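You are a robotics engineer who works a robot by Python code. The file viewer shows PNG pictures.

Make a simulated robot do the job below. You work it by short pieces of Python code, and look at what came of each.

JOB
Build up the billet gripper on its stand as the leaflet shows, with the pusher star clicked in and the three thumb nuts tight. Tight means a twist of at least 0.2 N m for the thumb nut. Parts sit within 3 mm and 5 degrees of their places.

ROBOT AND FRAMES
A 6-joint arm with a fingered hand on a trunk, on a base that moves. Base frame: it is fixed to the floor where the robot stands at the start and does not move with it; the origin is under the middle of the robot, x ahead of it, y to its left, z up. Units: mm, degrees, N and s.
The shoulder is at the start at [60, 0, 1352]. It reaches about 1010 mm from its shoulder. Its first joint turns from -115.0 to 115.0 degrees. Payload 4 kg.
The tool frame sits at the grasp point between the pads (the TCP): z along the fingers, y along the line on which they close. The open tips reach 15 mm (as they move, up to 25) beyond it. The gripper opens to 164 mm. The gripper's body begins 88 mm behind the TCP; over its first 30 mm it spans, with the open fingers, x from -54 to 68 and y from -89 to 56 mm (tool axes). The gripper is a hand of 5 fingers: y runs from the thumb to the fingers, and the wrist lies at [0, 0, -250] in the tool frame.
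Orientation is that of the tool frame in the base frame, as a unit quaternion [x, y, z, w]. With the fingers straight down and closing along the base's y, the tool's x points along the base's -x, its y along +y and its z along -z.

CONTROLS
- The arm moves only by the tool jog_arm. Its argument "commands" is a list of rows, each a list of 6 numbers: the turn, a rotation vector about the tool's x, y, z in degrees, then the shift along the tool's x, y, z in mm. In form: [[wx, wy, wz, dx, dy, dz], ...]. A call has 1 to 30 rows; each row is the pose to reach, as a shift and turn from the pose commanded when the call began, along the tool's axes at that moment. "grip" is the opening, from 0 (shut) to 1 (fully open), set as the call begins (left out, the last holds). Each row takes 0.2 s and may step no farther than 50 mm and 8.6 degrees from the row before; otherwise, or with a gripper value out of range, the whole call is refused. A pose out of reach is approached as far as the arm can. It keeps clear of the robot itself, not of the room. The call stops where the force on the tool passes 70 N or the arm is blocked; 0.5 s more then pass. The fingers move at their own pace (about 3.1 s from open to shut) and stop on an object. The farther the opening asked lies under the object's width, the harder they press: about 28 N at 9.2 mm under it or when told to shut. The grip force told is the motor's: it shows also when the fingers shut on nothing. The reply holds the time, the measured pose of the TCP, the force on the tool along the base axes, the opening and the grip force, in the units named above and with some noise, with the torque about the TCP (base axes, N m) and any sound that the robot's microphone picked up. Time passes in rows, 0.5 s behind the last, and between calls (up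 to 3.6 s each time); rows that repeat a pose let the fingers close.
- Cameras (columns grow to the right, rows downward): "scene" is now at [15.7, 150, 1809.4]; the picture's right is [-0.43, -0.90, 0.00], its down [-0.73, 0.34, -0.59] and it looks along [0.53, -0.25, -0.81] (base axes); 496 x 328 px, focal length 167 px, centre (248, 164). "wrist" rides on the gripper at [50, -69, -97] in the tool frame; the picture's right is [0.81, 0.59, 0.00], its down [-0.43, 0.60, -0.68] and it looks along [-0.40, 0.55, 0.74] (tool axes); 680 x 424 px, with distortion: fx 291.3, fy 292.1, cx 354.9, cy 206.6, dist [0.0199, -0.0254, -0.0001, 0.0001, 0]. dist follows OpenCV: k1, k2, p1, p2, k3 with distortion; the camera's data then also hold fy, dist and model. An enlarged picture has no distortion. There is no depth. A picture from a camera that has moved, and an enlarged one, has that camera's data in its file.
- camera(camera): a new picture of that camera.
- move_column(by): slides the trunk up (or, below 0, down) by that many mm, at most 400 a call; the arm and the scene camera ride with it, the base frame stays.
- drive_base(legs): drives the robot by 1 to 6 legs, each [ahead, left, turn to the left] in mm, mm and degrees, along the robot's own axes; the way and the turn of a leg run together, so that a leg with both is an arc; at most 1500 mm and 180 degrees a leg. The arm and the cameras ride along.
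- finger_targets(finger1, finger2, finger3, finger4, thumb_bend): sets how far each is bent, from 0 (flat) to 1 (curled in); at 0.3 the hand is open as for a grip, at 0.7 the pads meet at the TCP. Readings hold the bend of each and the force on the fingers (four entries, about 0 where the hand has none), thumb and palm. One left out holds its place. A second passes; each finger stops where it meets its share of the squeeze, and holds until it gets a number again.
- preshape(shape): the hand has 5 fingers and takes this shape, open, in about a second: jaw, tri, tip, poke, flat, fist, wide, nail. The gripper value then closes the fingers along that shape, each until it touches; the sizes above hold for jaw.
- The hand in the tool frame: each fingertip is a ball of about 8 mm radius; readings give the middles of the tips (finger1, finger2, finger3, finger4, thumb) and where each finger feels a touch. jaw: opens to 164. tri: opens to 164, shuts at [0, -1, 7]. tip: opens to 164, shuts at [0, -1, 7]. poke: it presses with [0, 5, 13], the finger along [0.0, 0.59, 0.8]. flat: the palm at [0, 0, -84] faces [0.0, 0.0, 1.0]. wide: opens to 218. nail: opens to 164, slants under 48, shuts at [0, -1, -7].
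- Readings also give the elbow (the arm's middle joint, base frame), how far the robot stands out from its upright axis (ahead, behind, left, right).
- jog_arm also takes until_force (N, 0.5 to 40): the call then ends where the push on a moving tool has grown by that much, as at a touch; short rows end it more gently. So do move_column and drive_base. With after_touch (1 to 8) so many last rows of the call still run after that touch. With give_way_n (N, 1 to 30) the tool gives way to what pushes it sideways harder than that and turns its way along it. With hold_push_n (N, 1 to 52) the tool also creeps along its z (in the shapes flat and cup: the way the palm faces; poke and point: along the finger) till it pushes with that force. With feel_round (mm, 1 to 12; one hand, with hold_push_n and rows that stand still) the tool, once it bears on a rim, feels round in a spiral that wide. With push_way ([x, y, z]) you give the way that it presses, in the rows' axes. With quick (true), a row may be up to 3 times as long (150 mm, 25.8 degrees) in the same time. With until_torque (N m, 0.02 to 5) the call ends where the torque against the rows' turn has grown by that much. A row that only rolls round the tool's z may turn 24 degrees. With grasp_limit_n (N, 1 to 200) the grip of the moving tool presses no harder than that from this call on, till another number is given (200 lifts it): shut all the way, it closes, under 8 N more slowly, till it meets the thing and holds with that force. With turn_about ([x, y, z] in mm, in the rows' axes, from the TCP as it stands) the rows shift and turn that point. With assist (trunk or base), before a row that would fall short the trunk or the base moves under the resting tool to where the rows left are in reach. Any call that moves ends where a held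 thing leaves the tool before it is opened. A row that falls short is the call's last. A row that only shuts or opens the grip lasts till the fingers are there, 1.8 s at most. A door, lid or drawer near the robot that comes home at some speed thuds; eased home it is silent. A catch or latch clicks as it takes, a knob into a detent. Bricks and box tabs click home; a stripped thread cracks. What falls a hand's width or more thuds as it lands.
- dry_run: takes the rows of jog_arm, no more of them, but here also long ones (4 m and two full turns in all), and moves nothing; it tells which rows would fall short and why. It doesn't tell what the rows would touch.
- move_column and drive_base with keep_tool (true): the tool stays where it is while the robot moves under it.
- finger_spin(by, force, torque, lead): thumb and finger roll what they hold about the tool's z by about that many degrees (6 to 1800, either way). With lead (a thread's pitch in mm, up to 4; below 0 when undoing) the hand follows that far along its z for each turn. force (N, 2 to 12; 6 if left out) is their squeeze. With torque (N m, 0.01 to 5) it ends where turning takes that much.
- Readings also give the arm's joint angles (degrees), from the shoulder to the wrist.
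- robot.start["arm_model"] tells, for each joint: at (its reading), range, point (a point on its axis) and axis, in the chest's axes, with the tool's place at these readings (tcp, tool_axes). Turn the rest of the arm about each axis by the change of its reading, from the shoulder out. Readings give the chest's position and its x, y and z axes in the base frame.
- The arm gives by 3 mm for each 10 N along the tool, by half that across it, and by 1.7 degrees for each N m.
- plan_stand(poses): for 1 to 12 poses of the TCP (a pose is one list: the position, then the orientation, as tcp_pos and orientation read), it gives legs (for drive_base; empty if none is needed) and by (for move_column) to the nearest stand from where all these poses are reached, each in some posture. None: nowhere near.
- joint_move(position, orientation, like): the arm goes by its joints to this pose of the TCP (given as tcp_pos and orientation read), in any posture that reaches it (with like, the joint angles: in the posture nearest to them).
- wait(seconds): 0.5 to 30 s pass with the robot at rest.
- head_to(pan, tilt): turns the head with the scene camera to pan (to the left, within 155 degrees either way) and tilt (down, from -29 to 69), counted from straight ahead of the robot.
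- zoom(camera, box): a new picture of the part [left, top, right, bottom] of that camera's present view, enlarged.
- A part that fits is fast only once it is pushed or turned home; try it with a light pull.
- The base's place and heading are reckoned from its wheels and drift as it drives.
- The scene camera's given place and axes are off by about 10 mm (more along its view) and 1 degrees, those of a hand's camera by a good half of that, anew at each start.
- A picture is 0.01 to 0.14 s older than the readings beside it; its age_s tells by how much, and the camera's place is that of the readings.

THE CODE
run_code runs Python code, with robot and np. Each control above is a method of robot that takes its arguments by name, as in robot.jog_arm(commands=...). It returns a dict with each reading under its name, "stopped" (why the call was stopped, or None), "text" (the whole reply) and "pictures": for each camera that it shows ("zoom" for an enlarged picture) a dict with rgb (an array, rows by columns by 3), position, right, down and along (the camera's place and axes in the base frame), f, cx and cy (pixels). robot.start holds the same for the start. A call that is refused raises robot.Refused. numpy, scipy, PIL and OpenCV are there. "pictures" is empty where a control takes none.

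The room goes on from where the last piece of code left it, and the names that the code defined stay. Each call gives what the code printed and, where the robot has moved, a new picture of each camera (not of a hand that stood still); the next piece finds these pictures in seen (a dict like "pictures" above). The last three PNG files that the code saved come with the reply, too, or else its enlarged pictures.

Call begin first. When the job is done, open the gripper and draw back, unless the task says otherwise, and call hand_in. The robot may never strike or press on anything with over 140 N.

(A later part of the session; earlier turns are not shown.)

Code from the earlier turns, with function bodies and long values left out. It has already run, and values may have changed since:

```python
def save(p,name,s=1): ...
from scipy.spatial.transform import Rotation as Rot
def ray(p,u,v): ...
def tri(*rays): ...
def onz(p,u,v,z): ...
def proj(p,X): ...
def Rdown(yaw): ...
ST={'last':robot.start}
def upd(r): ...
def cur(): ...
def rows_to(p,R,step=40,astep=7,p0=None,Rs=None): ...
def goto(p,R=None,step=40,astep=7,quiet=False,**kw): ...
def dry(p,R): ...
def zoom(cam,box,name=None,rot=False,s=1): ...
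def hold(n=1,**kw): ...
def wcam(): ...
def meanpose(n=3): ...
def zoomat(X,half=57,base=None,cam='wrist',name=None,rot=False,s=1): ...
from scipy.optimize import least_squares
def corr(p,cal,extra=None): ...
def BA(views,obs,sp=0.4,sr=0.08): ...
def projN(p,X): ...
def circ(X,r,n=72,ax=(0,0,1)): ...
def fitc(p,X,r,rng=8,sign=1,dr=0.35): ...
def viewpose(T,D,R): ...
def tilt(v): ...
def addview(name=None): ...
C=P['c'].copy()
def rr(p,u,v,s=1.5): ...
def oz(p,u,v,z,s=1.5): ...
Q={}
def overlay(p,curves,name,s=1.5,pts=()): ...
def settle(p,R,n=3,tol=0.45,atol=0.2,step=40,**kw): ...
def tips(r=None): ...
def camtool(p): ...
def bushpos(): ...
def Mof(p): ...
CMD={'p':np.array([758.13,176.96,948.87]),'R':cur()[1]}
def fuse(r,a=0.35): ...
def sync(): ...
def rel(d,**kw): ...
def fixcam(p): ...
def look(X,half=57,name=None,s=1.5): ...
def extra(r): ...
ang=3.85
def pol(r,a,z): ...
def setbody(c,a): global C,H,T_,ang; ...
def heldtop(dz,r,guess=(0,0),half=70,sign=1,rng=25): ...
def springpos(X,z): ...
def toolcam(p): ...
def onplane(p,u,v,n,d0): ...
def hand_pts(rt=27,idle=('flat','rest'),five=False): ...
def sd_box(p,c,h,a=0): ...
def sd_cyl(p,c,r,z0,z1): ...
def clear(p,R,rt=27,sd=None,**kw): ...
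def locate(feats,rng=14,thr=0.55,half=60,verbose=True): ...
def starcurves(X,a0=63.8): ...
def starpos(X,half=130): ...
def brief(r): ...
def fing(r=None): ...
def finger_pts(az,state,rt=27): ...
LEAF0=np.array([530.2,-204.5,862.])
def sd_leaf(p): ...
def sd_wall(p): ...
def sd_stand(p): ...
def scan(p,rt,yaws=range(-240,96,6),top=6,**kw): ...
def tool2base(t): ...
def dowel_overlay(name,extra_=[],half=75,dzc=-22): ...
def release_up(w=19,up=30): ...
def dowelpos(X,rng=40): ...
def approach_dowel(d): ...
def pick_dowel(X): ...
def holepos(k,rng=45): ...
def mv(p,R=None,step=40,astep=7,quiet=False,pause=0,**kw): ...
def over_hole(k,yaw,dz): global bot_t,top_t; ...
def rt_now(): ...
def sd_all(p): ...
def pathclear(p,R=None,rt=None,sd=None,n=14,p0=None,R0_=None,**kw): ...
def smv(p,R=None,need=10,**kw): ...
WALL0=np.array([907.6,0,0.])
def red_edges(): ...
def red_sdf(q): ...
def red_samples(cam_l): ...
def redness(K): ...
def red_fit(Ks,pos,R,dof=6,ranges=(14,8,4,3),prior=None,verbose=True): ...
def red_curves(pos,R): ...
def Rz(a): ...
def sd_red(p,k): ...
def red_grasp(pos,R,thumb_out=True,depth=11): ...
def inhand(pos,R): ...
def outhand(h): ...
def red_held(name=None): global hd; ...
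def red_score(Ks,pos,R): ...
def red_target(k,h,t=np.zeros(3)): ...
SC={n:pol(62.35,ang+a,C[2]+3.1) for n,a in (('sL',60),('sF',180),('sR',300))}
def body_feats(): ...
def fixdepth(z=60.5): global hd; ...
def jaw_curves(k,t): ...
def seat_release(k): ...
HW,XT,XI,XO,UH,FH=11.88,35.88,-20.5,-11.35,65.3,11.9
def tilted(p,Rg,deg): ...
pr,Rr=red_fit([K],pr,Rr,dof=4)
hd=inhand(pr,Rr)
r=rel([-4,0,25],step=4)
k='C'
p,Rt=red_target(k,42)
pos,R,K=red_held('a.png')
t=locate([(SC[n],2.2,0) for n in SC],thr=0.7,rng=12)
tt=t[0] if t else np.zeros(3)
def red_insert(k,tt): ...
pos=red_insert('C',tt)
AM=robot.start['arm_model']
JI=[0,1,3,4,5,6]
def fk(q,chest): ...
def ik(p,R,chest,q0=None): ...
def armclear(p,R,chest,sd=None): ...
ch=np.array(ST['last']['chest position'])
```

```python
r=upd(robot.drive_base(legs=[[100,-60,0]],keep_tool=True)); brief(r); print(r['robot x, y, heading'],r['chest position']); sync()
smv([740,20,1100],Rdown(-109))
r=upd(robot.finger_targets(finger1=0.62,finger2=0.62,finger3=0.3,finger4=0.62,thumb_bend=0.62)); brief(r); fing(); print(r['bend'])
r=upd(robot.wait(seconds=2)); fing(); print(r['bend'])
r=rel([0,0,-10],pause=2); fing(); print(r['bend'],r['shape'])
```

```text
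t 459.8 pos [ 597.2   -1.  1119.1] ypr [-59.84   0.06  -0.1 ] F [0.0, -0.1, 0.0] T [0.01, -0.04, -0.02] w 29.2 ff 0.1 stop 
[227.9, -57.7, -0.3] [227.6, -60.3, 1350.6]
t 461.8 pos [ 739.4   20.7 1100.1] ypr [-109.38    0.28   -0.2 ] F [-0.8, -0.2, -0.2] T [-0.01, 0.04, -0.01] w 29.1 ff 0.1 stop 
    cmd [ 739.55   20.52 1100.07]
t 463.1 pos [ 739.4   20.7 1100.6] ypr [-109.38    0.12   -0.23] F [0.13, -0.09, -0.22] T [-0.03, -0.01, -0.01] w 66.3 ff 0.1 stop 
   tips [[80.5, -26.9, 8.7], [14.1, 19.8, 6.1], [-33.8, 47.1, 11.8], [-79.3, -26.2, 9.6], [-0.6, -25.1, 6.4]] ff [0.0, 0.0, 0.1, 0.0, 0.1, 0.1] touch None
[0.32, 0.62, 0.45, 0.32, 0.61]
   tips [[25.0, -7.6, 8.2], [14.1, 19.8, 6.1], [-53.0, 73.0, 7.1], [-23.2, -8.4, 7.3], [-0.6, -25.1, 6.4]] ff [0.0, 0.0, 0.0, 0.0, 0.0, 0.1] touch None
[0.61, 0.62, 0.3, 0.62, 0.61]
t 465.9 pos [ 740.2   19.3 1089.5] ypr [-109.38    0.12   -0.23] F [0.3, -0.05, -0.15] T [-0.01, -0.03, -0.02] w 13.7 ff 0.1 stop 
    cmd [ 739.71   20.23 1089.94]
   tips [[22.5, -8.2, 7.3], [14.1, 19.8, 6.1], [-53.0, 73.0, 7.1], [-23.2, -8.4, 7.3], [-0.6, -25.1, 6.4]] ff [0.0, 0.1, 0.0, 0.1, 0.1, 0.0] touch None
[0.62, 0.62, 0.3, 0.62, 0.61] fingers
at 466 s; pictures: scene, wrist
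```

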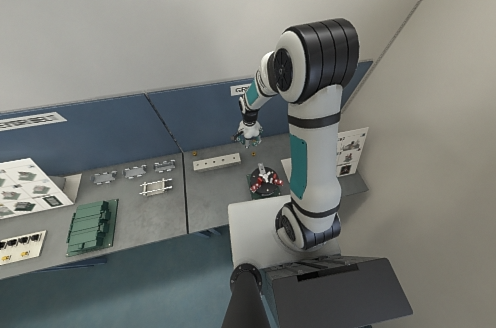

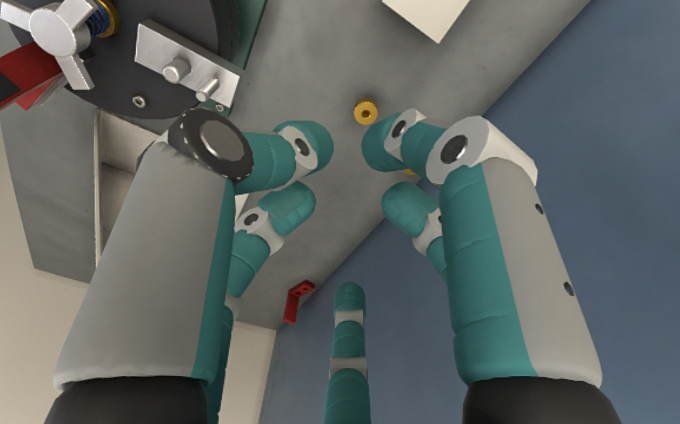

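```python
TAB=np.array([[8,24,-14.5,45.0,-41.5],[12.4,27.2,-14.5,48.0,-41.5],[18,31.5,-14,53.7,-41],[27,39.7,-14.3,61.1,-42.9],[63,67.9,-16.5,77.4,-49.5],[83.6,84.8,-16,78.4,-50.3],[94,91,-18,79,-51]])
_hp_old=hand_pts
def hand_pts(rt=27,idle=('flat','rest'),five=False,radii=None):
    if radii is None and ST['last']['shape'] in('fingers','jaw') and not five and rt==rt_now():
        radii=[np.hypot(*t_[:2]) for t_ in ST['last']['fingertips']]
    if radii is None: return _hp_old(rt,idle,five)
    P_,R_,L=_hp_old(27,idle=());keep=[i for i,l in enumerate(L) if l not in('th','f2','f3')]
    P_=list(P_[keep]);R_=list(R_[keep]);L=[L[i] for i in keep]
    for az,l,r_ in zip((342,54,126,198,270),('f1','f2','f3','f4','th'),radii):
        a,b=finger_pts(az,'flat' if r_>100 else 'grip',r_);P_+=a;R_+=b;L+=[l]*len(b)
    return np.array(P_),np.array(R_),L
def shiftworld(t):
    global LEAF0,WALL0,SC
    t=np.array(t);setbody(C+t,ang);LEAF0=LEAF0+t;WALL0=WALL0+t
    for n in Q: Q[n]=Q[n]+t
    SC={n:pol(62.35,ang+a,C[2]+3.1) for n,a in (('sL',60),('sF',180),('sR',300))}
t=locate([(SC['sR'],2.2,0),(T_['A'],2.9,0),(H['A']+[0,0,18],4.6,0),(C+[0,0,48],13.3,0)],thr=0.45,rng=25);print(t)
K=look(H['A'],150);overlay(K,jaw_curves('A',np.zeros(3))+starcurves(C+[0,0,48],63.85),'a.png')
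```

```text
[604.43 -92.58 953.3 ] 0.92 [ 0.13 -0.17  0.  ]
    [652.71 -35.21 990.4 ] 0.86 [0.5  0.26 0.  ]
    [629.76 -36.76 982.4 ] 0.67 [0.87 0.09 0.  ]
    [569.7 -40.8 998.2] 0.64 [ 0.24 -0.04  0.  ]
(array([0.77, 0.65, 0.87]), [0.3, 0.2, 0.4, 0.1])
at 466 s; pictures: a.png
```

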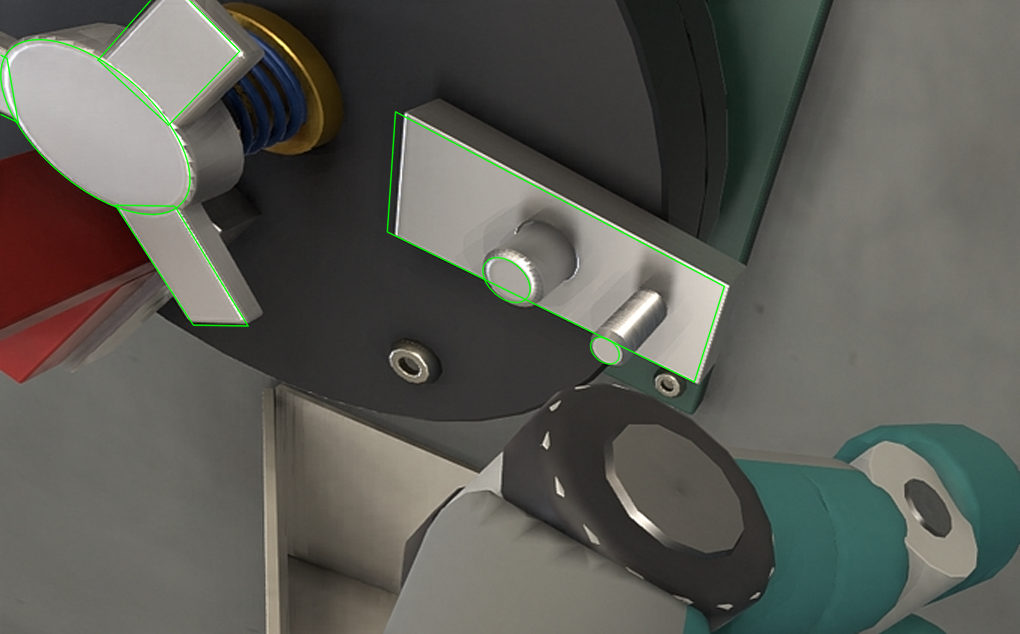

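```python
smv([810,-100,1060],Rdown(-150),pause=1)
Wb=fixcam(wcam());save(Wb,'a.png',1.5)
print(armclear([815,-260,990],Rdown(-109),[228,-60,1351]))
smv([815,-260,990],Rdown(-109),step=20,pause=2)
K=look([905,-416,885],110)
pr,Rr=red_fit([K],[905,-416,861.3],Rz(78),dof=4,ranges=(24,14,8,3))
overlay(K,red_curves(pr,Rr),'b.png')
```

```text
t 468.1 pos [ 811.7  -99.6 1059. ] ypr [-149.87   -0.52    0.26] F [-0.1, 0.2, 0.5] T [0.01, 0.0, 0.01] w 13.7 ff 0.0 stop 
    cmd [ 811.28  -99.7  1059.25]
(array([21., 51., 94., -0., 36., -2.]), np.float64(0.0), 54.8)
t 470.5 pos [ 813.7 -260.2  990.4] ypr [-108.8     0.35   -0.11] F [0.1, -0.09, -0.09] T [-0.03, -0.01, 0.0] w 13.7 ff 0.1 stop 
    cmd [ 814.03 -260.15  990.3 ]
red fit [ 903.9  -413.96  861.61] ypr [78.62  0.    0.  ] n 356 inl 329
at 471 s; pictures: scene, wrist, a.png, b.png
```

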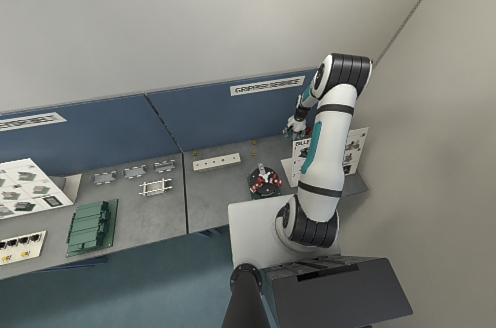

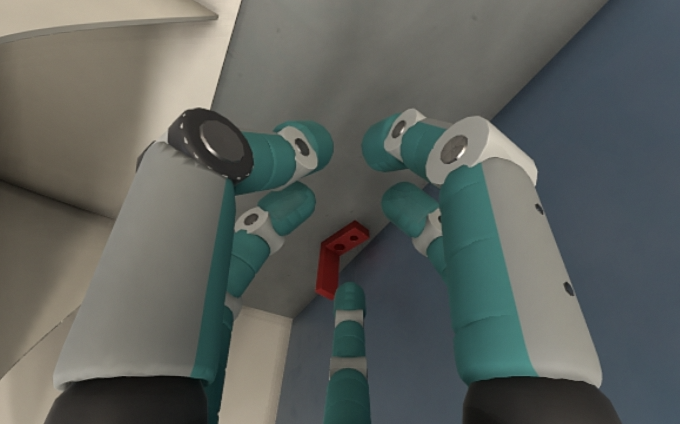

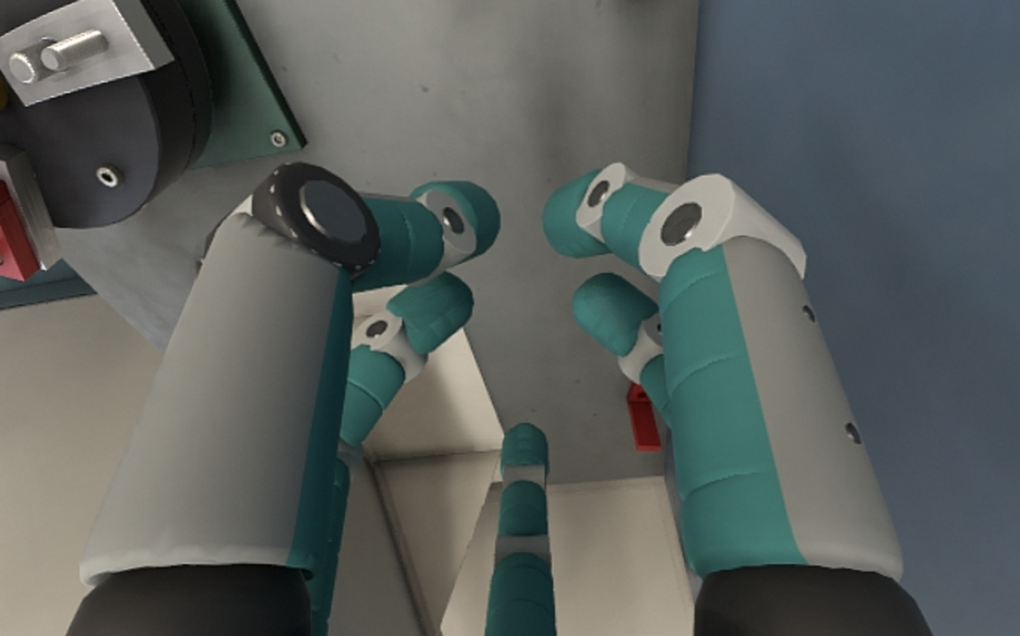

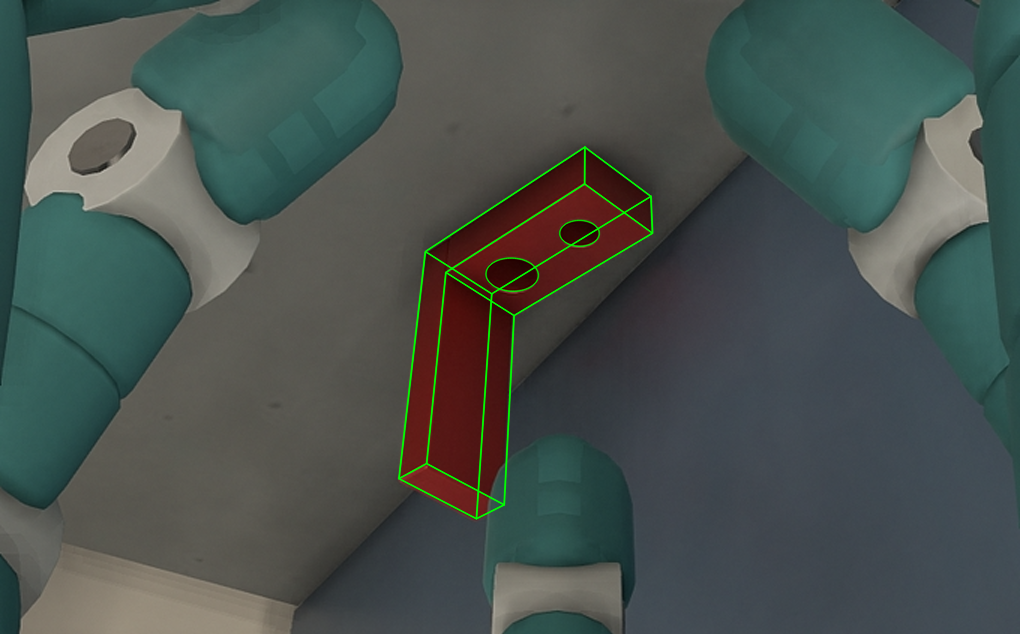

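```python
def sd_leaf(p):
    q=Rot.from_euler('z',-ang,degrees=True).apply(p-LEAF0)
    a=np.array([-np.sin(np.radians(60)),0,np.cos(np.radians(60))])
    nb=np.array([257,0,44.]);nb/=np.linalg.norm(nb)
    d1=q@a-2; d2=(q-[194,0,0])@nb; d3=q[:,1]-1; d4=q[:,2]-262; d5=-q[:,1]-421
    D=np.c_[np.maximum(np.maximum(d1,d2),d4),np.maximum(d3,d5)]
    return np.linalg.norm(np.maximum(D,0),axis=1)+np.minimum(D.max(1),0)
hs=pr+Rr.apply([23,0,FH]);print(hs)
Rp=Rdown(-99);f3=np.array(ST['last']['fingertips'][2])
p=hs+[0,0,6.4]-Rp.apply(f3);print(p,pathclear(p,Rp),armclear(p,Rp,[228,-60,1351]))
smv([p[0],p[1],945],Rp,step=15)
smv([p[0],p[1],902],Rp,step=5,until_force=2.5,pause=1)
K=look(pr+Rr.apply([5,0,25]),110)
pr,Rr=red_fit([K],pr,Rr,dof=4)
hs=pr+Rr.apply([23,0,FH]);tp=tool2base(np.array(ST['last']['fingertips'][2]));print(hs,tp)
overlay(K,red_curves(pr,Rr),'a.png',pts=[tp])
```

```text
[ 908.44 -391.41  873.51]
[ 846.36 -328.22  887.01] (15.4, 'f3', 1.0) (array([ 26.,  70.,  73.,  -0.,  37., -17.]), np.float64(0.0), 28.1)
t 472.9 pos [ 847.7 -329.1  943. ] ypr [-99.24  -0.25   0.06] F [-0.6, 0.9, -0.3] T [0.0, -0.05, -0.01] w 13.7 ff 0.1 stop 
    cmd [ 847.21 -328.78  943.73]
t 475.1 pos [ 846.7 -328.6  903.5] ypr [-99.24  -0.25   0.06] F [0.9, -0.2, 0.3] T [0.0, 0.01, 0.01] w 13.7 ff 0.0 stop 
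    cmd [ 846.48 -328.36  902.55]
red fit [ 904.32 -414.77  859.33] ypr [78.44  0.    0.  ] n 358 inl 276
[ 908.93 -392.23  871.23] [ 908.32 -391.81  895.66]
at 475 s; pictures: scene, wrist, a.png
```

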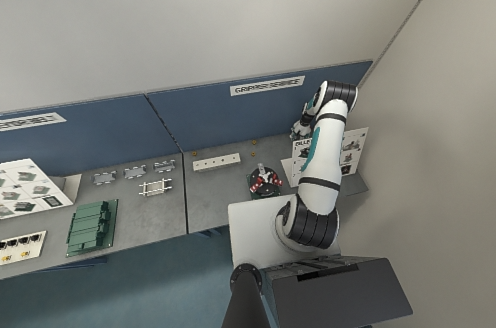

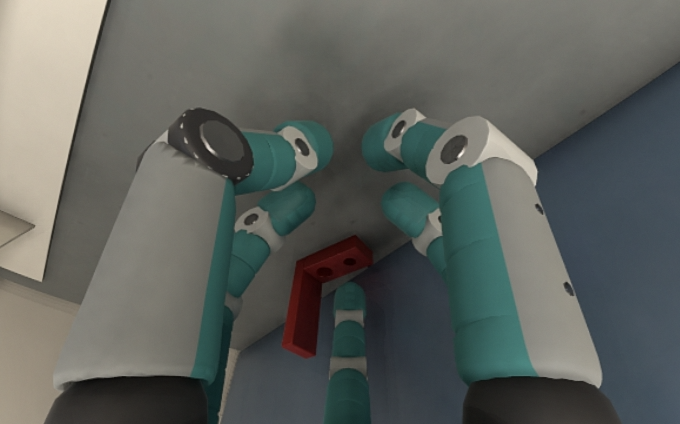

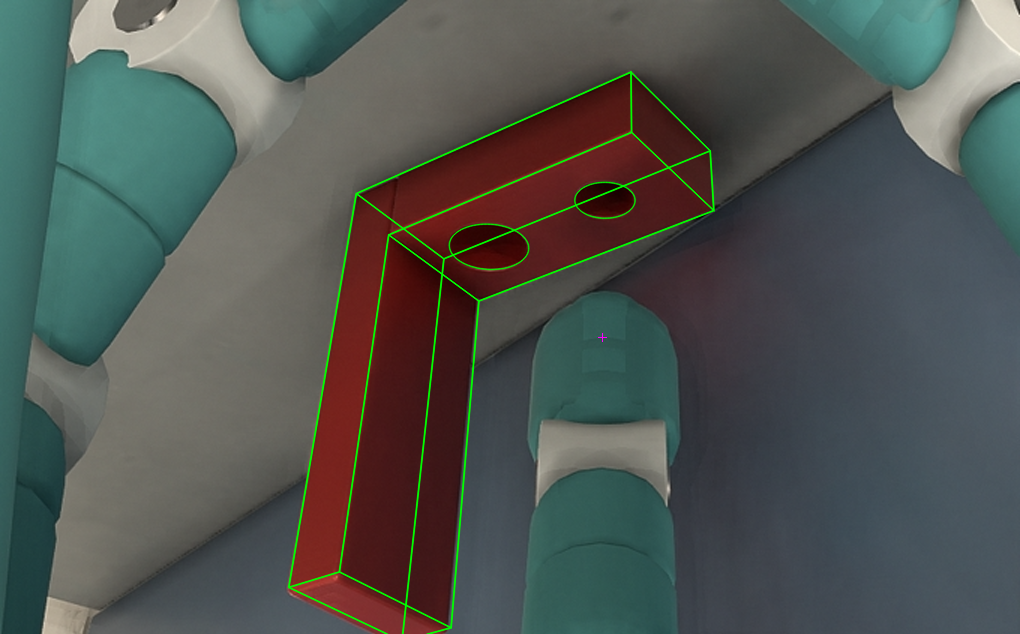

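```python
r=rel([0,0,-22],step=1,until_force=2.5); fing()
r=rel([0,0,-1.2],pause=2); fing()
u=np.array([np.cos(np.radians(150)),np.sin(np.radians(150)),0])
r=rel(u*25,step=1.5,pause=2); fing()
K=look(pr+u*20+Rr.apply([5,0,25]),130)
pr2,Rr2=red_fit([K],pr+u*20,Rr,dof=3,ranges=(40,24,14,8,3))
overlay(K,red_curves(pr2,Rr2),'a.png',pts=[tips()[2]])
```

```text
t 479.9 pos [ 846.8 -327.   884.6] ypr [-98.76   0.    -0.  ] F [0.4, -0.1, 1.6] T [-0.1, -0.12, -0.01] w 13.7 ff 0.5 stop stopped in row 21: the force on the tool changed by as much as was ask
    cmd [ 846.48 -328.36  883.55]
   tips [[22.5, -8.2, 7.3], [14.1, 19.8, 6.1], [-53.0, 73.4, 6.9], [-23.2, -8.4, 7.3], [-0.6, -25.1, 6.4]] ff [0.0, 0.0, 1.3, 0.0, 0.0, 0.1] touch [None, None, [-50.1, 75.0, 12.7], None, None]
t 481.0 pos [ 847.1 -327.   884.2] ypr [-98.92  -0.31  -0.19] F [-0.4, 0.16, 2.97] T [-0.19, -0.15, -0.04] w 13.7 ff 1.5 stop 
    cmd [ 846.48 -328.36  882.35]
   tips [[22.5, -8.2, 7.3], [14.1, 19.8, 6.1], [-52.8, 72.7, 5.5], [-23.2, -8.4, 7.3], [-0.6, -25.1, 6.4]] ff [0.0, 0.0, 3.1, 0.0, 0.0, 0.1] touch [None, None, [-54.7, 76.7, 12.3], None, None]
t 485.3 pos [ 825.2 -316.8  883.3] ypr [-98.92  -0.24  -0.1 ] F [-0.3, -0.41, 2.43] T [-0.16, -0.21, 0.05] w 13.7 ff 1.6 stop 
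    cmd [ 824.94 -316.14  882.64]
   tips [[22.5, -8.2, 7.3], [14.1, 19.8, 6.1], [-49.4, 73.1, 7.5], [-23.2, -8.4, 7.3], [-0.6, -25.1, 6.4]] ff [0.2, 0.0, 2.3, 0.1, 0.0, 0.1] touch [None, None, [-49.8, 74.9, 12.8], None, None]
red fit [ 892.52 -399.75  859.33] ypr [97.37  0.    0.  ] n 293 inl 201
at 485 s; pictures: scene, wrist, a.png
```

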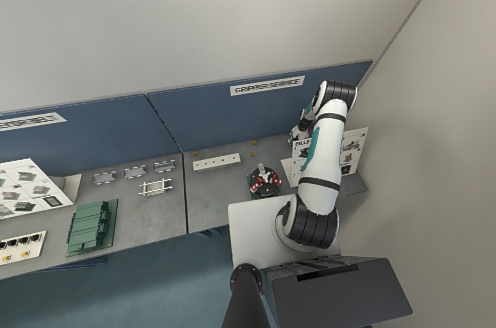

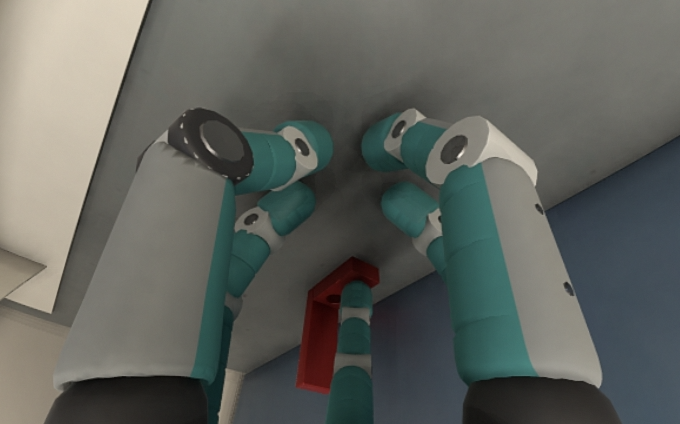

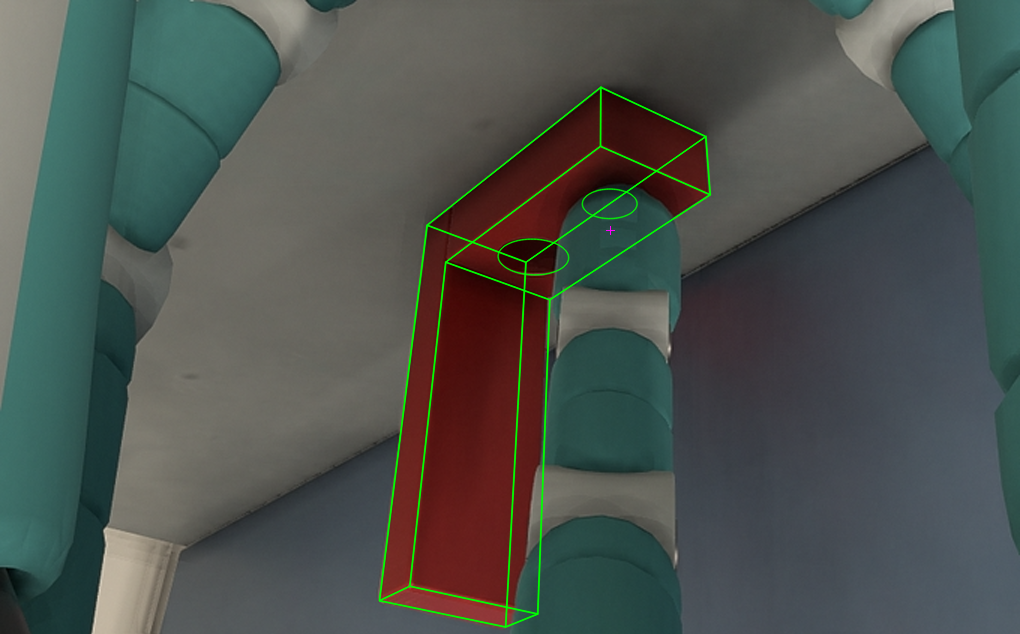

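```python
pr,Rr=pr2,Rr2
print([ (d,pathclear(CMD['p']+u*d,n=2)) for d in (20,30,40)])
def drag(d,name='a.png',R=None):
    global pr,Rr
    f3=np.array([-52.,73,7])
    if R is None: r=rel(d,step=1.5,pause=2)
    else:
        tp=tool2base(f3)+d; r=mv(tp-R.apply(f3),R,step=1.5,astep=1,pause=2)
    fing()
    a0=Rr.as_euler('ZYX',degrees=True)[0];ad=np.degrees(np.arctan2(d[1],d[0]))
    a=ad-2*np.degrees(np.arctan(np.tan(np.radians(ad-a0)/2)*np.exp(-np.linalg.norm(d)/65)))
    hs=pr+Rr.apply([23,0,0])+d;g=hs-Rz(a).apply([23,0,0])
    K=look(g+Rz(a).apply([5,0,25]),130)
    pr,Rr=red_fit([K],g,Rz(a),dof=3,ranges=(30,24,14,8,3))
    overlay(K,red_curves(pr,Rr),name,pts=[tips()[2]])
    up=pr+Rr.apply([-16,0,0]);print('upright',up,'wall',sd_wall(up[None]))
drag(u*28)
```

```text
[(20, (17.2, 'th', 1.0)), (30, (9.0, 'th', 1.0)), (40, (0.8, 'th', 1.0))]
t 490.0 pos [ 800.6 -302.   884.2] ypr [-98.92   0.15   0.17] F [0.56, 0.57, 1.0] T [0.01, -0.03, 0.0] w 13.7 ff 0.1 stop 
    cmd [ 800.67 -302.1   883.13]
   tips [[22.5, -8.2, 7.3], [14.1, 19.8, 6.1], [-56.0, 75.1, 4.6], [-23.2, -8.4, 7.3], [-0.6, -25.1, 6.4]] ff [0.1, 0.1, 0.0, 0.1, 0.0, 0.0] touch None
red fit [ 874.95 -388.91  859.33] ypr [125.42   0.     0.  ] n 194 inl 153
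upright [ 884.23 -401.95  859.33] wall [50.31]
at 490 s; pictures: scene, wrist, a.png
```

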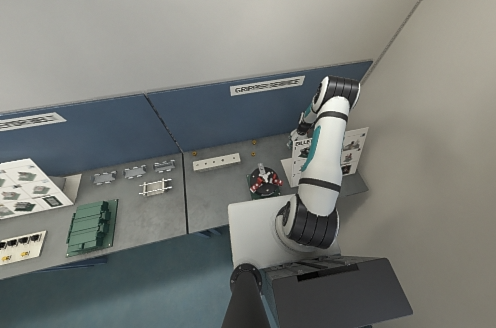

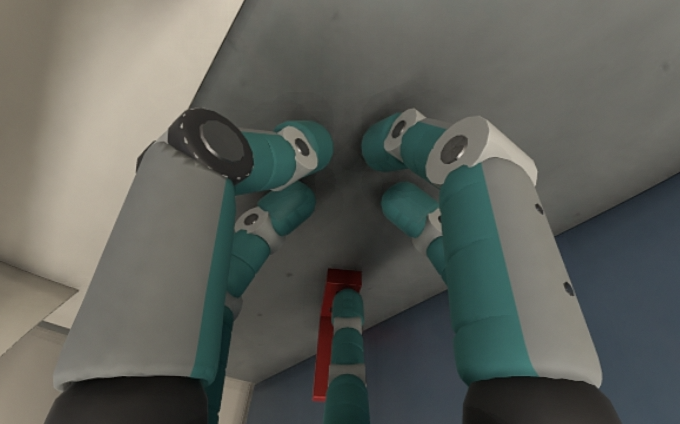

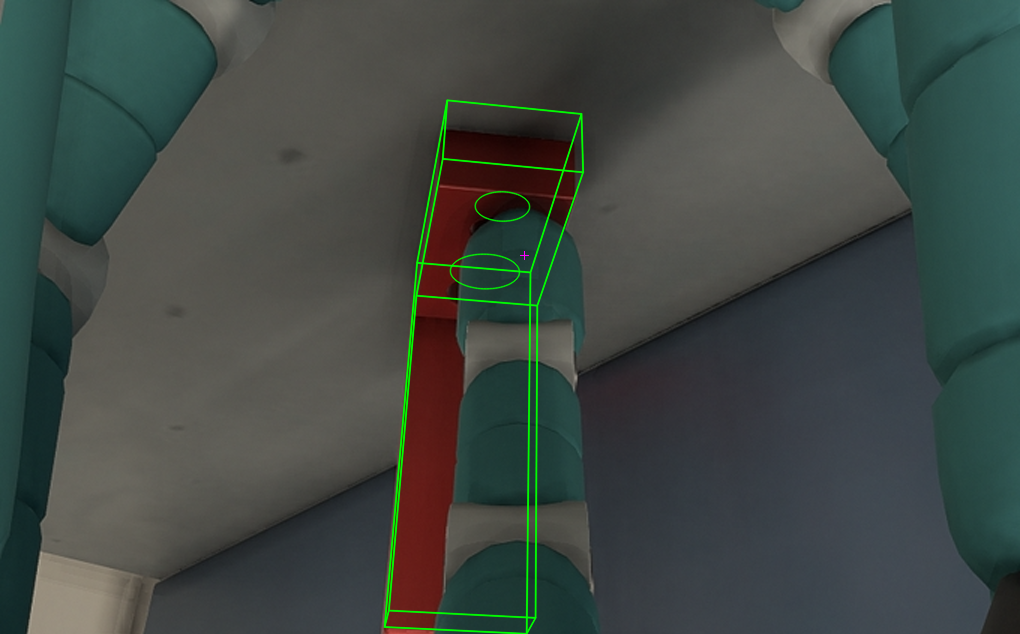

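```python
rel([0,0,12],step=3,quiet=True)
rel([3,12,12],step=5,pause=1)
g=pr+Rr.apply([-8,0,0]);g[2]=861.3
K=look(g+Rr.apply([5,0,25]),130)
pr,Rr=red_fit([K],g,Rz(122),dof=4,ranges=(24,14,8,3))
overlay(K,red_curves(pr,Rr),'a.png');fing()
hs=pr+Rr.apply([23,0,FH]);print(hs)
f3=np.array(ST['last']['fingertips'][2])
for yaw in (-124,-128,-132):
    Rp=Rdown(yaw);p=hs+[0,0,6.4]-Rp.apply(f3);print(yaw,p,pathclear(p,Rp),[pathclear(p+[-d,0,0],Rp,n=2)[:2] for d in (40,50)])
```

```text
t 492.6 pos [ 804.2 -288.4  907.9] ypr [-98.92   0.15   0.17] F [0.1, 0.0, 0.6] T [0.01, 0.0, 0.01] w 13.7 ff 0.1 stop 
    cmd [ 803.87 -289.75  907.51]
red fit [ 878.48 -394.69  860.41] ypr [125.32   0.     0.  ] n 325 inl 303
   tips [[22.5, -8.2, 7.3], [14.1, 19.8, 6.1], [-53.7, 71.8, 6.5], [-23.2, -8.4, 7.3], [-0.6, -25.1, 6.4]] ff [0.0, 0.1, 0.0, 0.1, 0.0, 0.1] touch None
[ 865.19 -375.92  872.31]
-124 [ 835.69 -291.25  885.21] (19.0, 'th', 0.0) [(15.9, 'f4'), (6.1, 'f4')]
-128 [ 841.67 -289.4   885.21] (15.6, 'f2', 1.0) [(19.0, 'th'), (9.9, 'f4')]
-132 [ 847.76 -287.97  885.21] (10.0, 'f2', 1.0) [(19.0, 'th'), (14.1, 'f4')]
at 493 s; pictures: scene, wrist, a.png
```

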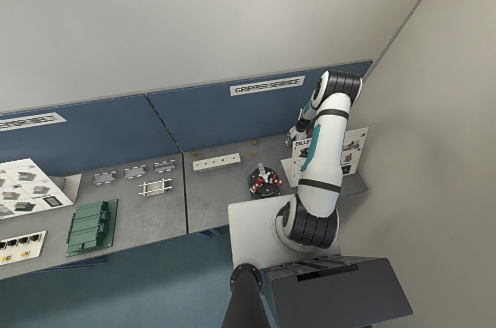

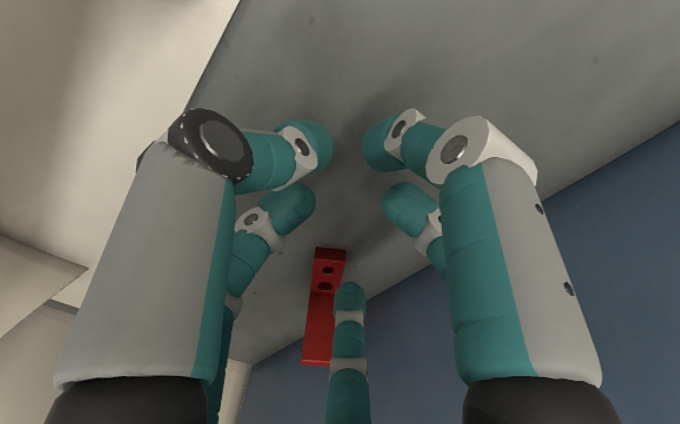

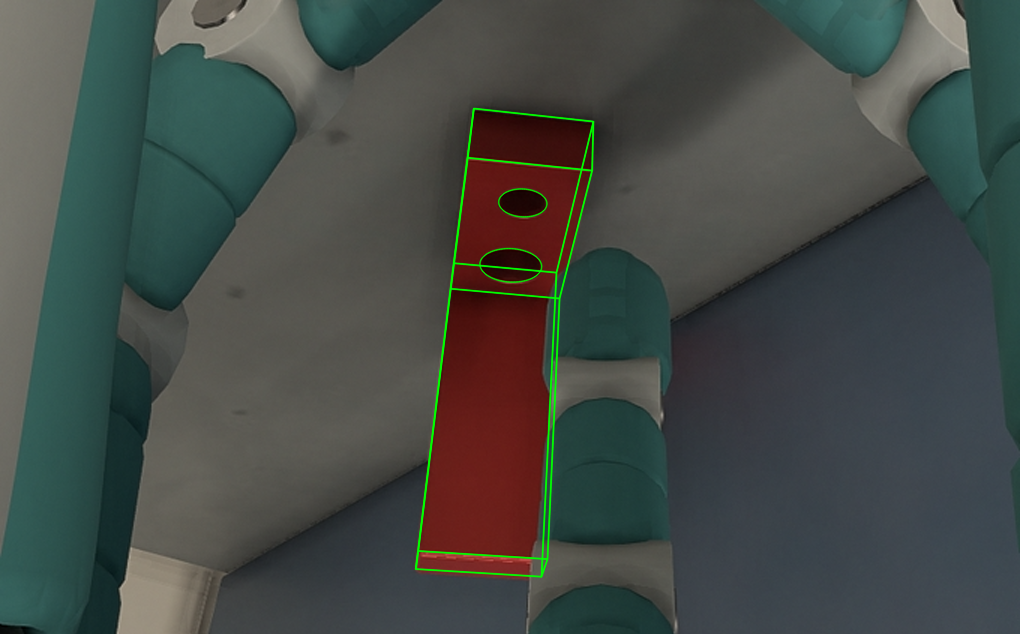

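```python
Rp=Rdown(-130);p=hs+[0,0,6.4]-Rp.apply(f3)
smv([p[0],p[1],905],Rp,step=6,astep=3,need=8,pause=1)
K=look(pr+Rr.apply([5,0,25]),130);pr,Rr=red_fit([K],pr,Rr,dof=4)
hs=pr+Rr.apply([23,0,FH]);tp=tool2base(np.array(ST['last']['fingertips'][2]));print(hs,tp)
rel([hs[0]-tp[0],hs[1]-tp[1],-10],step=4,quiet=True)
r=rel([0,0,-15],step=1,until_force=2.5); fing()
r=rel([0,0,-1.5],pause=2); fing()
u=np.array([np.cos(np.radians(174)),np.sin(np.radians(174)),0])
for i in range(4):
    if pathclear(CMD['p']+u*12.5,n=2)[0]<7: break
    r=rel(u*12.5,step=1.5,pause=2,quiet=True); print(r['mean force'],r['finger forces'][2],r['fingertips'][2],CMD['p'])
    if r['finger forces'][2]<1.8 and CMD['p'][2]>880: rel([0,0,-1.2],quiet=True)
rel([0,0,14],step=3,quiet=True)
g=np.array([*tips()[2][:2],861.3])-Rz(150).apply([25,0,0])
rel([6,14,10],step=5,pause=1)
K=look(g+Rz(150).apply([5,0,25]),130)
pr,Rr=red_fit([K],g,Rz(150),dof=3,ranges=(40,24,14,8,3))
overlay(K,red_curves(pr,Rr),'a.png')
up=pr+Rr.apply([-16,0,0]);print('upright',up,'wall',sd_wall(up[None]))
```

```text
t 495.2 pos [ 846.7 -287.7  907.3] ypr [-130.1     0.3     0.11] F [0.3, 0.1, 0.5] T [0.01, -0.02, 0.0] w 13.7 ff 0.0 stop 
    cmd [ 845.95 -288.05  906.43]
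red fit [ 880.09 -393.25  860.89] ypr [125.8   0.    0. ] n 263 inl 233
[ 866.63 -374.6   872.79] [ 866.25 -375.36  899.65]
t 499.6 pos [ 845.2 -287.6  885. ] ypr [-130.1    0.    -0. ] F [0.5, -0.3, 0.7] T [-0.07, -0.02, 0.0] w 13.7 ff 0.5 stop stopped in row 15: the force on the tool changed by as much as was ask
    cmd [ 846.01 -287.29  884.28]
   tips [[22.5, -8.2, 7.3], [14.1, 19.8, 6.1], [-52.7, 73.2, 6.9], [-23.2, -8.4, 7.3], [-0.6, -25.1, 6.4]] ff [0.1, 0.0, 0.9, 0.1, 0.0, 0.0] touch [None, None, [-52.3, 75.1, 12.9], None, None]
t 500.8 pos [ 845.9 -287.6  881.9] ypr [-130.2     0.17   -0.46] F [-0.5, 0.72, 3.04] T [-0.11, -0.03, -0.06] w 13.7 ff 0.4 stop 
    cmd [ 845.99 -287.36  882.59]
   tips [[22.5, -8.2, 7.3], [14.1, 19.8, 6.1], [-52.9, 75.8, 5.0], [-23.2, -8.4, 7.3], [-0.6, -25.1, 6.4]] ff [0.0, 0.1, 1.7, 0.0, 0.1, 0.1] touch [None, None, [-53.0, 78.3, 11.3], None, None]
[-0.87, 0.03, 3.27] 4.9 [-48.9, 76.1, 6.0] [ 833.56 -286.05  882.59]
[-0.61, 0.03, 3.04] 4.2 [-50.1, 75.3, 7.1] [ 821.12 -284.74  882.59]
[-0.94, 0.14, 3.4] 4.2 [-49.7, 76.7, 6.5] [ 808.69 -283.44  882.59]
[-1.0, -0.09, 4.33] 5.2 [-49.7, 74.8, 6.5] [ 796.26 -282.13  882.59]
t 514.3 pos [ 800.5 -268.3  907.6] ypr [-130.1     0.36   -0.04] F [0.1, 0.3, 0.5] T [0.0, 0.0, 0.03] w 13.7 ff 0.0 stop 
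    cmd [ 802.05 -268.36  907.11]
red fit [ 838.43 -387.94  861.3 ] ypr [140.63   0.     0.  ] n 169 inl 138
upright [ 850.8  -398.09  861.3 ] wall [83.41]
at 514 s; pictures: scene, wrist, a.png
```

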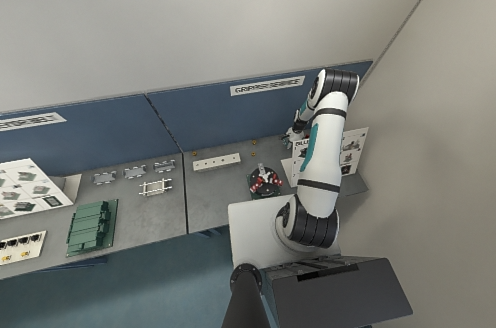

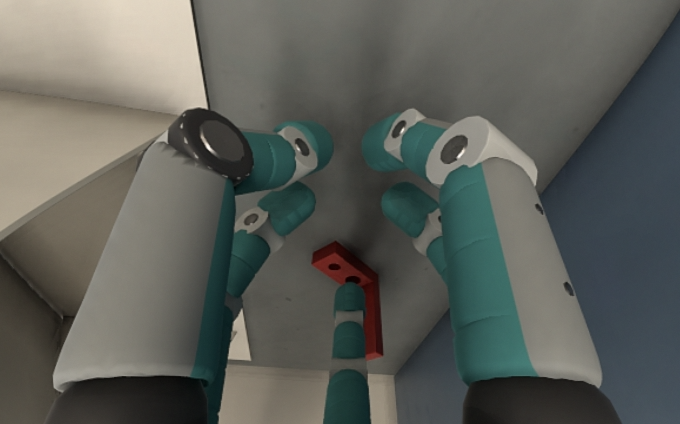

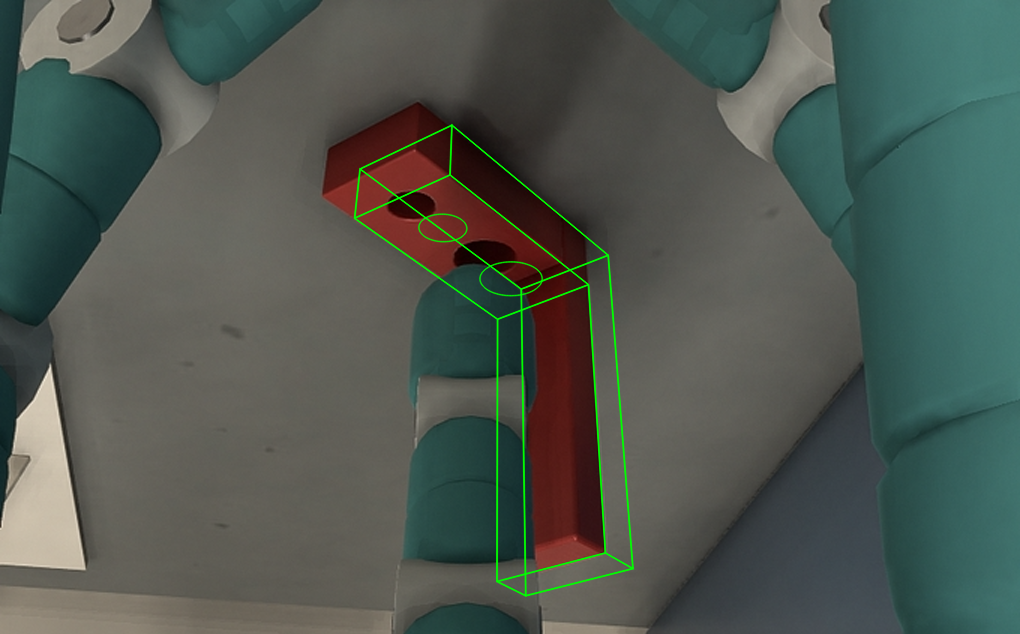

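```python
hs=oz(K,411,205,873);hb=oz(K,484,256,873);a=np.degrees(np.arctan2(*(hs-hb)[[1,0]]))
pr,Rr=red_fit([K],[hb[0],hb[1],861.1],Rz(a),dof=4)
overlay(K,red_curves(pr,Rr),'a.png')
p,Rg=red_grasp(pr,Rr);print(p,sd_wall(p[None]))
def clear_tip(p,R,rt=25,sd=None):
    HP,HR,HL=_hp_old(rt);d=(sd or sd_all)(np.array(p)+R.apply(HP))-HR;return round(float(d.min()),1),HL[d.argmin()]
for dg in (0,-5,-10):
    pg,Rg2=tilted(p,Rg,dg);print(dg,[clear_tip(pg+[0,0,h],Rg2) for h in (0,30,60,100)],armclear(pg,Rg2,[228,-60,1351]))
```

```text
red fit [ 831.26 -382.13  861.1 ] ypr [141.42   0.     0.  ] n 294 inl 286
[ 844.94 -393.05  922.4 ] [88.91]
0 [(8.9, 'f4'), (14.0, 'f4'), (18.8, 'f2'), (18.8, 'f2')] (array([31., 69., 67., -0., 43.,  8.]), np.float64(0.0), 33.8)
-5 [(11.8, 'f4'), (16.0, 'f2'), (16.0, 'f2'), (16.0, 'f2')] (array([29., 70., 66., -7., 45., 15.]), np.float64(0.0), 18.7)
-10 [(10.9, 'wrist'), (10.9, 'wrist'), (10.9, 'wrist'), (10.9, 'wrist')] (array([ 27.,  71.,  64., -13.,  47.,  21.]), np.float64(0.0), 3.7)
at 514 s; pictures: a.png
```

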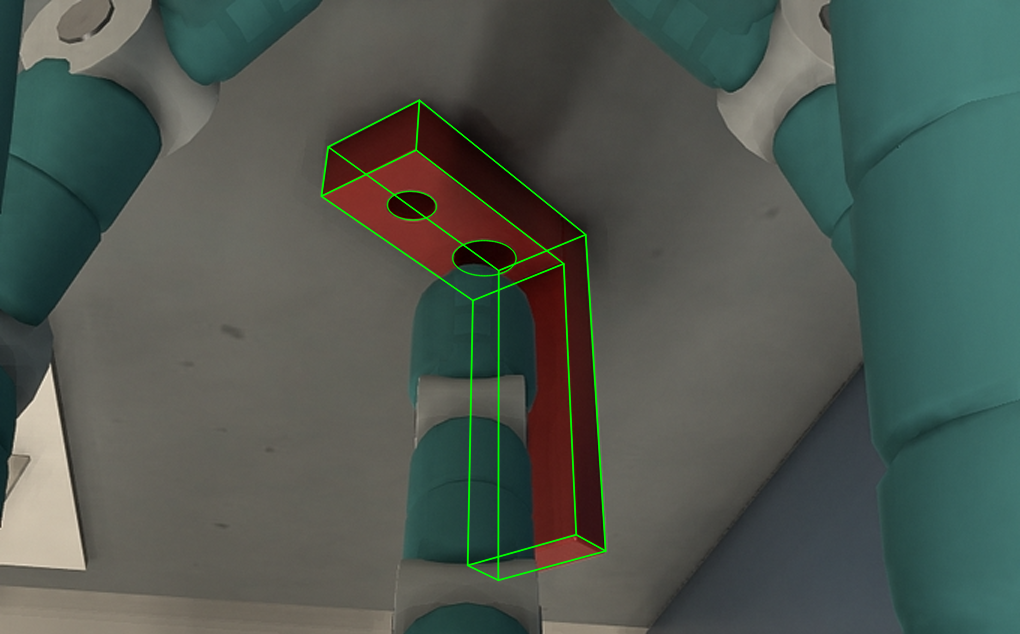

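```python
smv([815,-270,990],step=15,quiet=True)
smv([800,-100,1040],step=25,quiet=True)
smv([760,-30,1080],Rg,quiet=True)
upd(robot.preshape(shape='tip')); r=hold(5,grip=34/164); fing()
smv([825,-100,1040],Rg,quiet=True)
smv([p[0]-4,p[1]+30,1000],Rg,step=20,quiet=True)
smv([p[0],p[1],962],Rg,step=10,pause=1)
K=look(pr+Rr.apply([5,0,25]),150); pr,Rr=red_fit([K],pr,Rr,dof=4,ranges=(24,14,8,3))
overlay(K,red_curves(pr,Rr),'a.png')
```

```text
tips [[112.8, -36.2, -10.6], [14.9, 19.6, 6.4], [-13.9, 19.6, 5.7], [-113.3, -36.8, -11.3], [0.3, -24.7, 7.7]] ff [0.0, 0.1, 0.0, 0.0, 0.0, 0.1] touch None
t 531.1 pos [ 843.5 -392.7  959.8] ypr [-128.66   -0.36   -0.21] F [-0.1, -1.0, -0.4] T [0.01, 0.01, -0.01] w 33.3 ff 0.0 stop 
    cmd [ 844.36 -392.91  961.11]
red fit [ 830.58 -382.82  861.67] ypr [142.07   0.     0.  ] n 342 inl 298
at 531 s; pictures: scene, wrist, a.png
```

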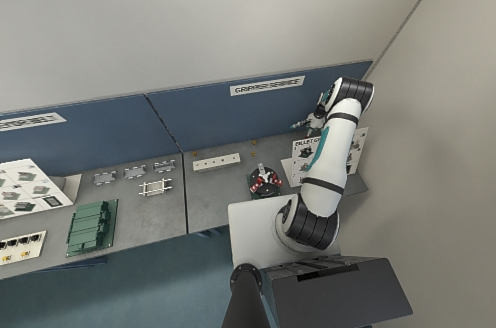

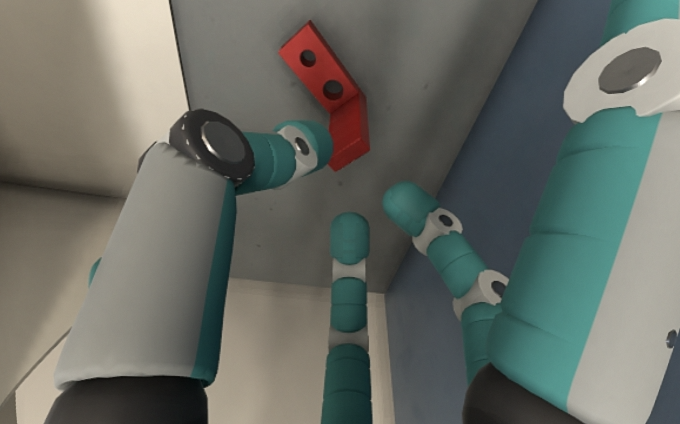

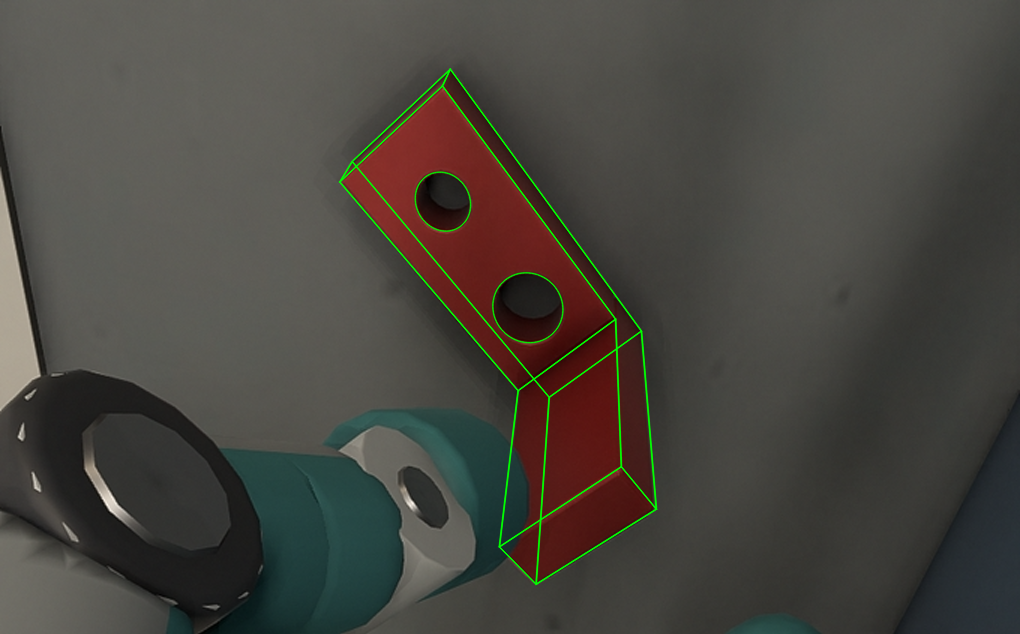

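```python
p,Rg=red_grasp(pr,Rr)
smv(p,Rg,step=4,until_force=2.5,pause=1,need=6)
K=look(pr+Rr.apply([5,0,25]),150); pr,Rr=red_fit([K],pr,Rr,dof=4); p2,_=red_grasp(pr,Rr); print('err',p2-CMD['p'])
if np.linalg.norm((p2-CMD['p'])[:2])>0.8: mv([p2[0],p2[1],CMD['p'][2]],Rg,pause=1)
r=hold(6,grip=0,grasp_limit_n=20); brief(r); fing()
hd=inhand(pr,Rr)
r=rel([-2,3,25],step=4); fing()
pos,R,K=red_held('a.png');print(hd[0])
smv([838,-350,1010],step=12,quiet=True,need=8)
smv([820,-100,1050],step=20,quiet=True,need=8)
smv([720,0,1110],step=20)
```

```text
t 533.5 pos [ 845.  -392.   922.8] ypr [-128.2    -0.25   -0.26] F [-0.1, 0.5, 0.5] T [0.0, -0.03, 0.02] w 33.3 ff 0.0 stop 
    cmd [ 844.6  -393.01  922.91]
red fit [ 830.32 -381.84  860.86] ypr [141.94   0.     0.  ] n 335 inl 285
err [-0.5   0.38 -0.75]
t 536.0 pos [ 845.  -391.7  922.9] ypr [-128.31   -0.36   -0.21] F [0.11, 0.03, 0.23] T [-0.01, -0.01, -0.01] w 6.9 ff 19.9 stop 
   tips [[94.8, -30.9, 3.3], [5.4, 9.8, 6.9], [-6.8, 10.3, 6.4], [-94.9, -30.6, 2.9], [0.2, -10.5, 6.3]] ff [0.0, 13.1, 11.6, 0.1, 20.1, 0.0] touch [None, [5.1, 6.5, 7.5], [-5.2, 5.5, 5.8], None, [0.0, -5.4, 6.8]]
t 537.8 pos [ 842.8 -390.1  949.4] ypr [-128.31   -0.36   -0.21] F [-0.6, -0.7, -0.4] T [-0.04, -0.05, -0.01] w 6.3 ff 19.5 stop 
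    cmd [ 842.66 -390.04  948.36]
   tips [[89.8, -28.3, 5.8], [5.4, 9.8, 6.9], [-6.8, 10.3, 6.4], [-89.7, -29.3, 4.6], [0.2, -10.5, 6.3]] ff [0.0, 13.7, 11.6, 0.0, 21.4, 0.0] touch [None, [4.1, 5.2, 7.8], [-4.8, 4.8, 6.4], None, [0.7, -6.0, 7.1]]
red fit [ 827.53 -381.08  886.27] ypr [142.07   0.38   1.65] n 324 inl 273
[ -2.41 -17.86  61.96]
t 545.3 pos [ 720.     0.8 1108. ] ypr [-128.2    -0.1    -0.21] F [-0.8, -0.1, -0.5] T [-0.01, -0.02, -0.01] w 6.3 ff 19.6 stop 
    cmd [ 720.     0.6 1108.5]
at 545 s; pictures: scene, wrist, a.png
```

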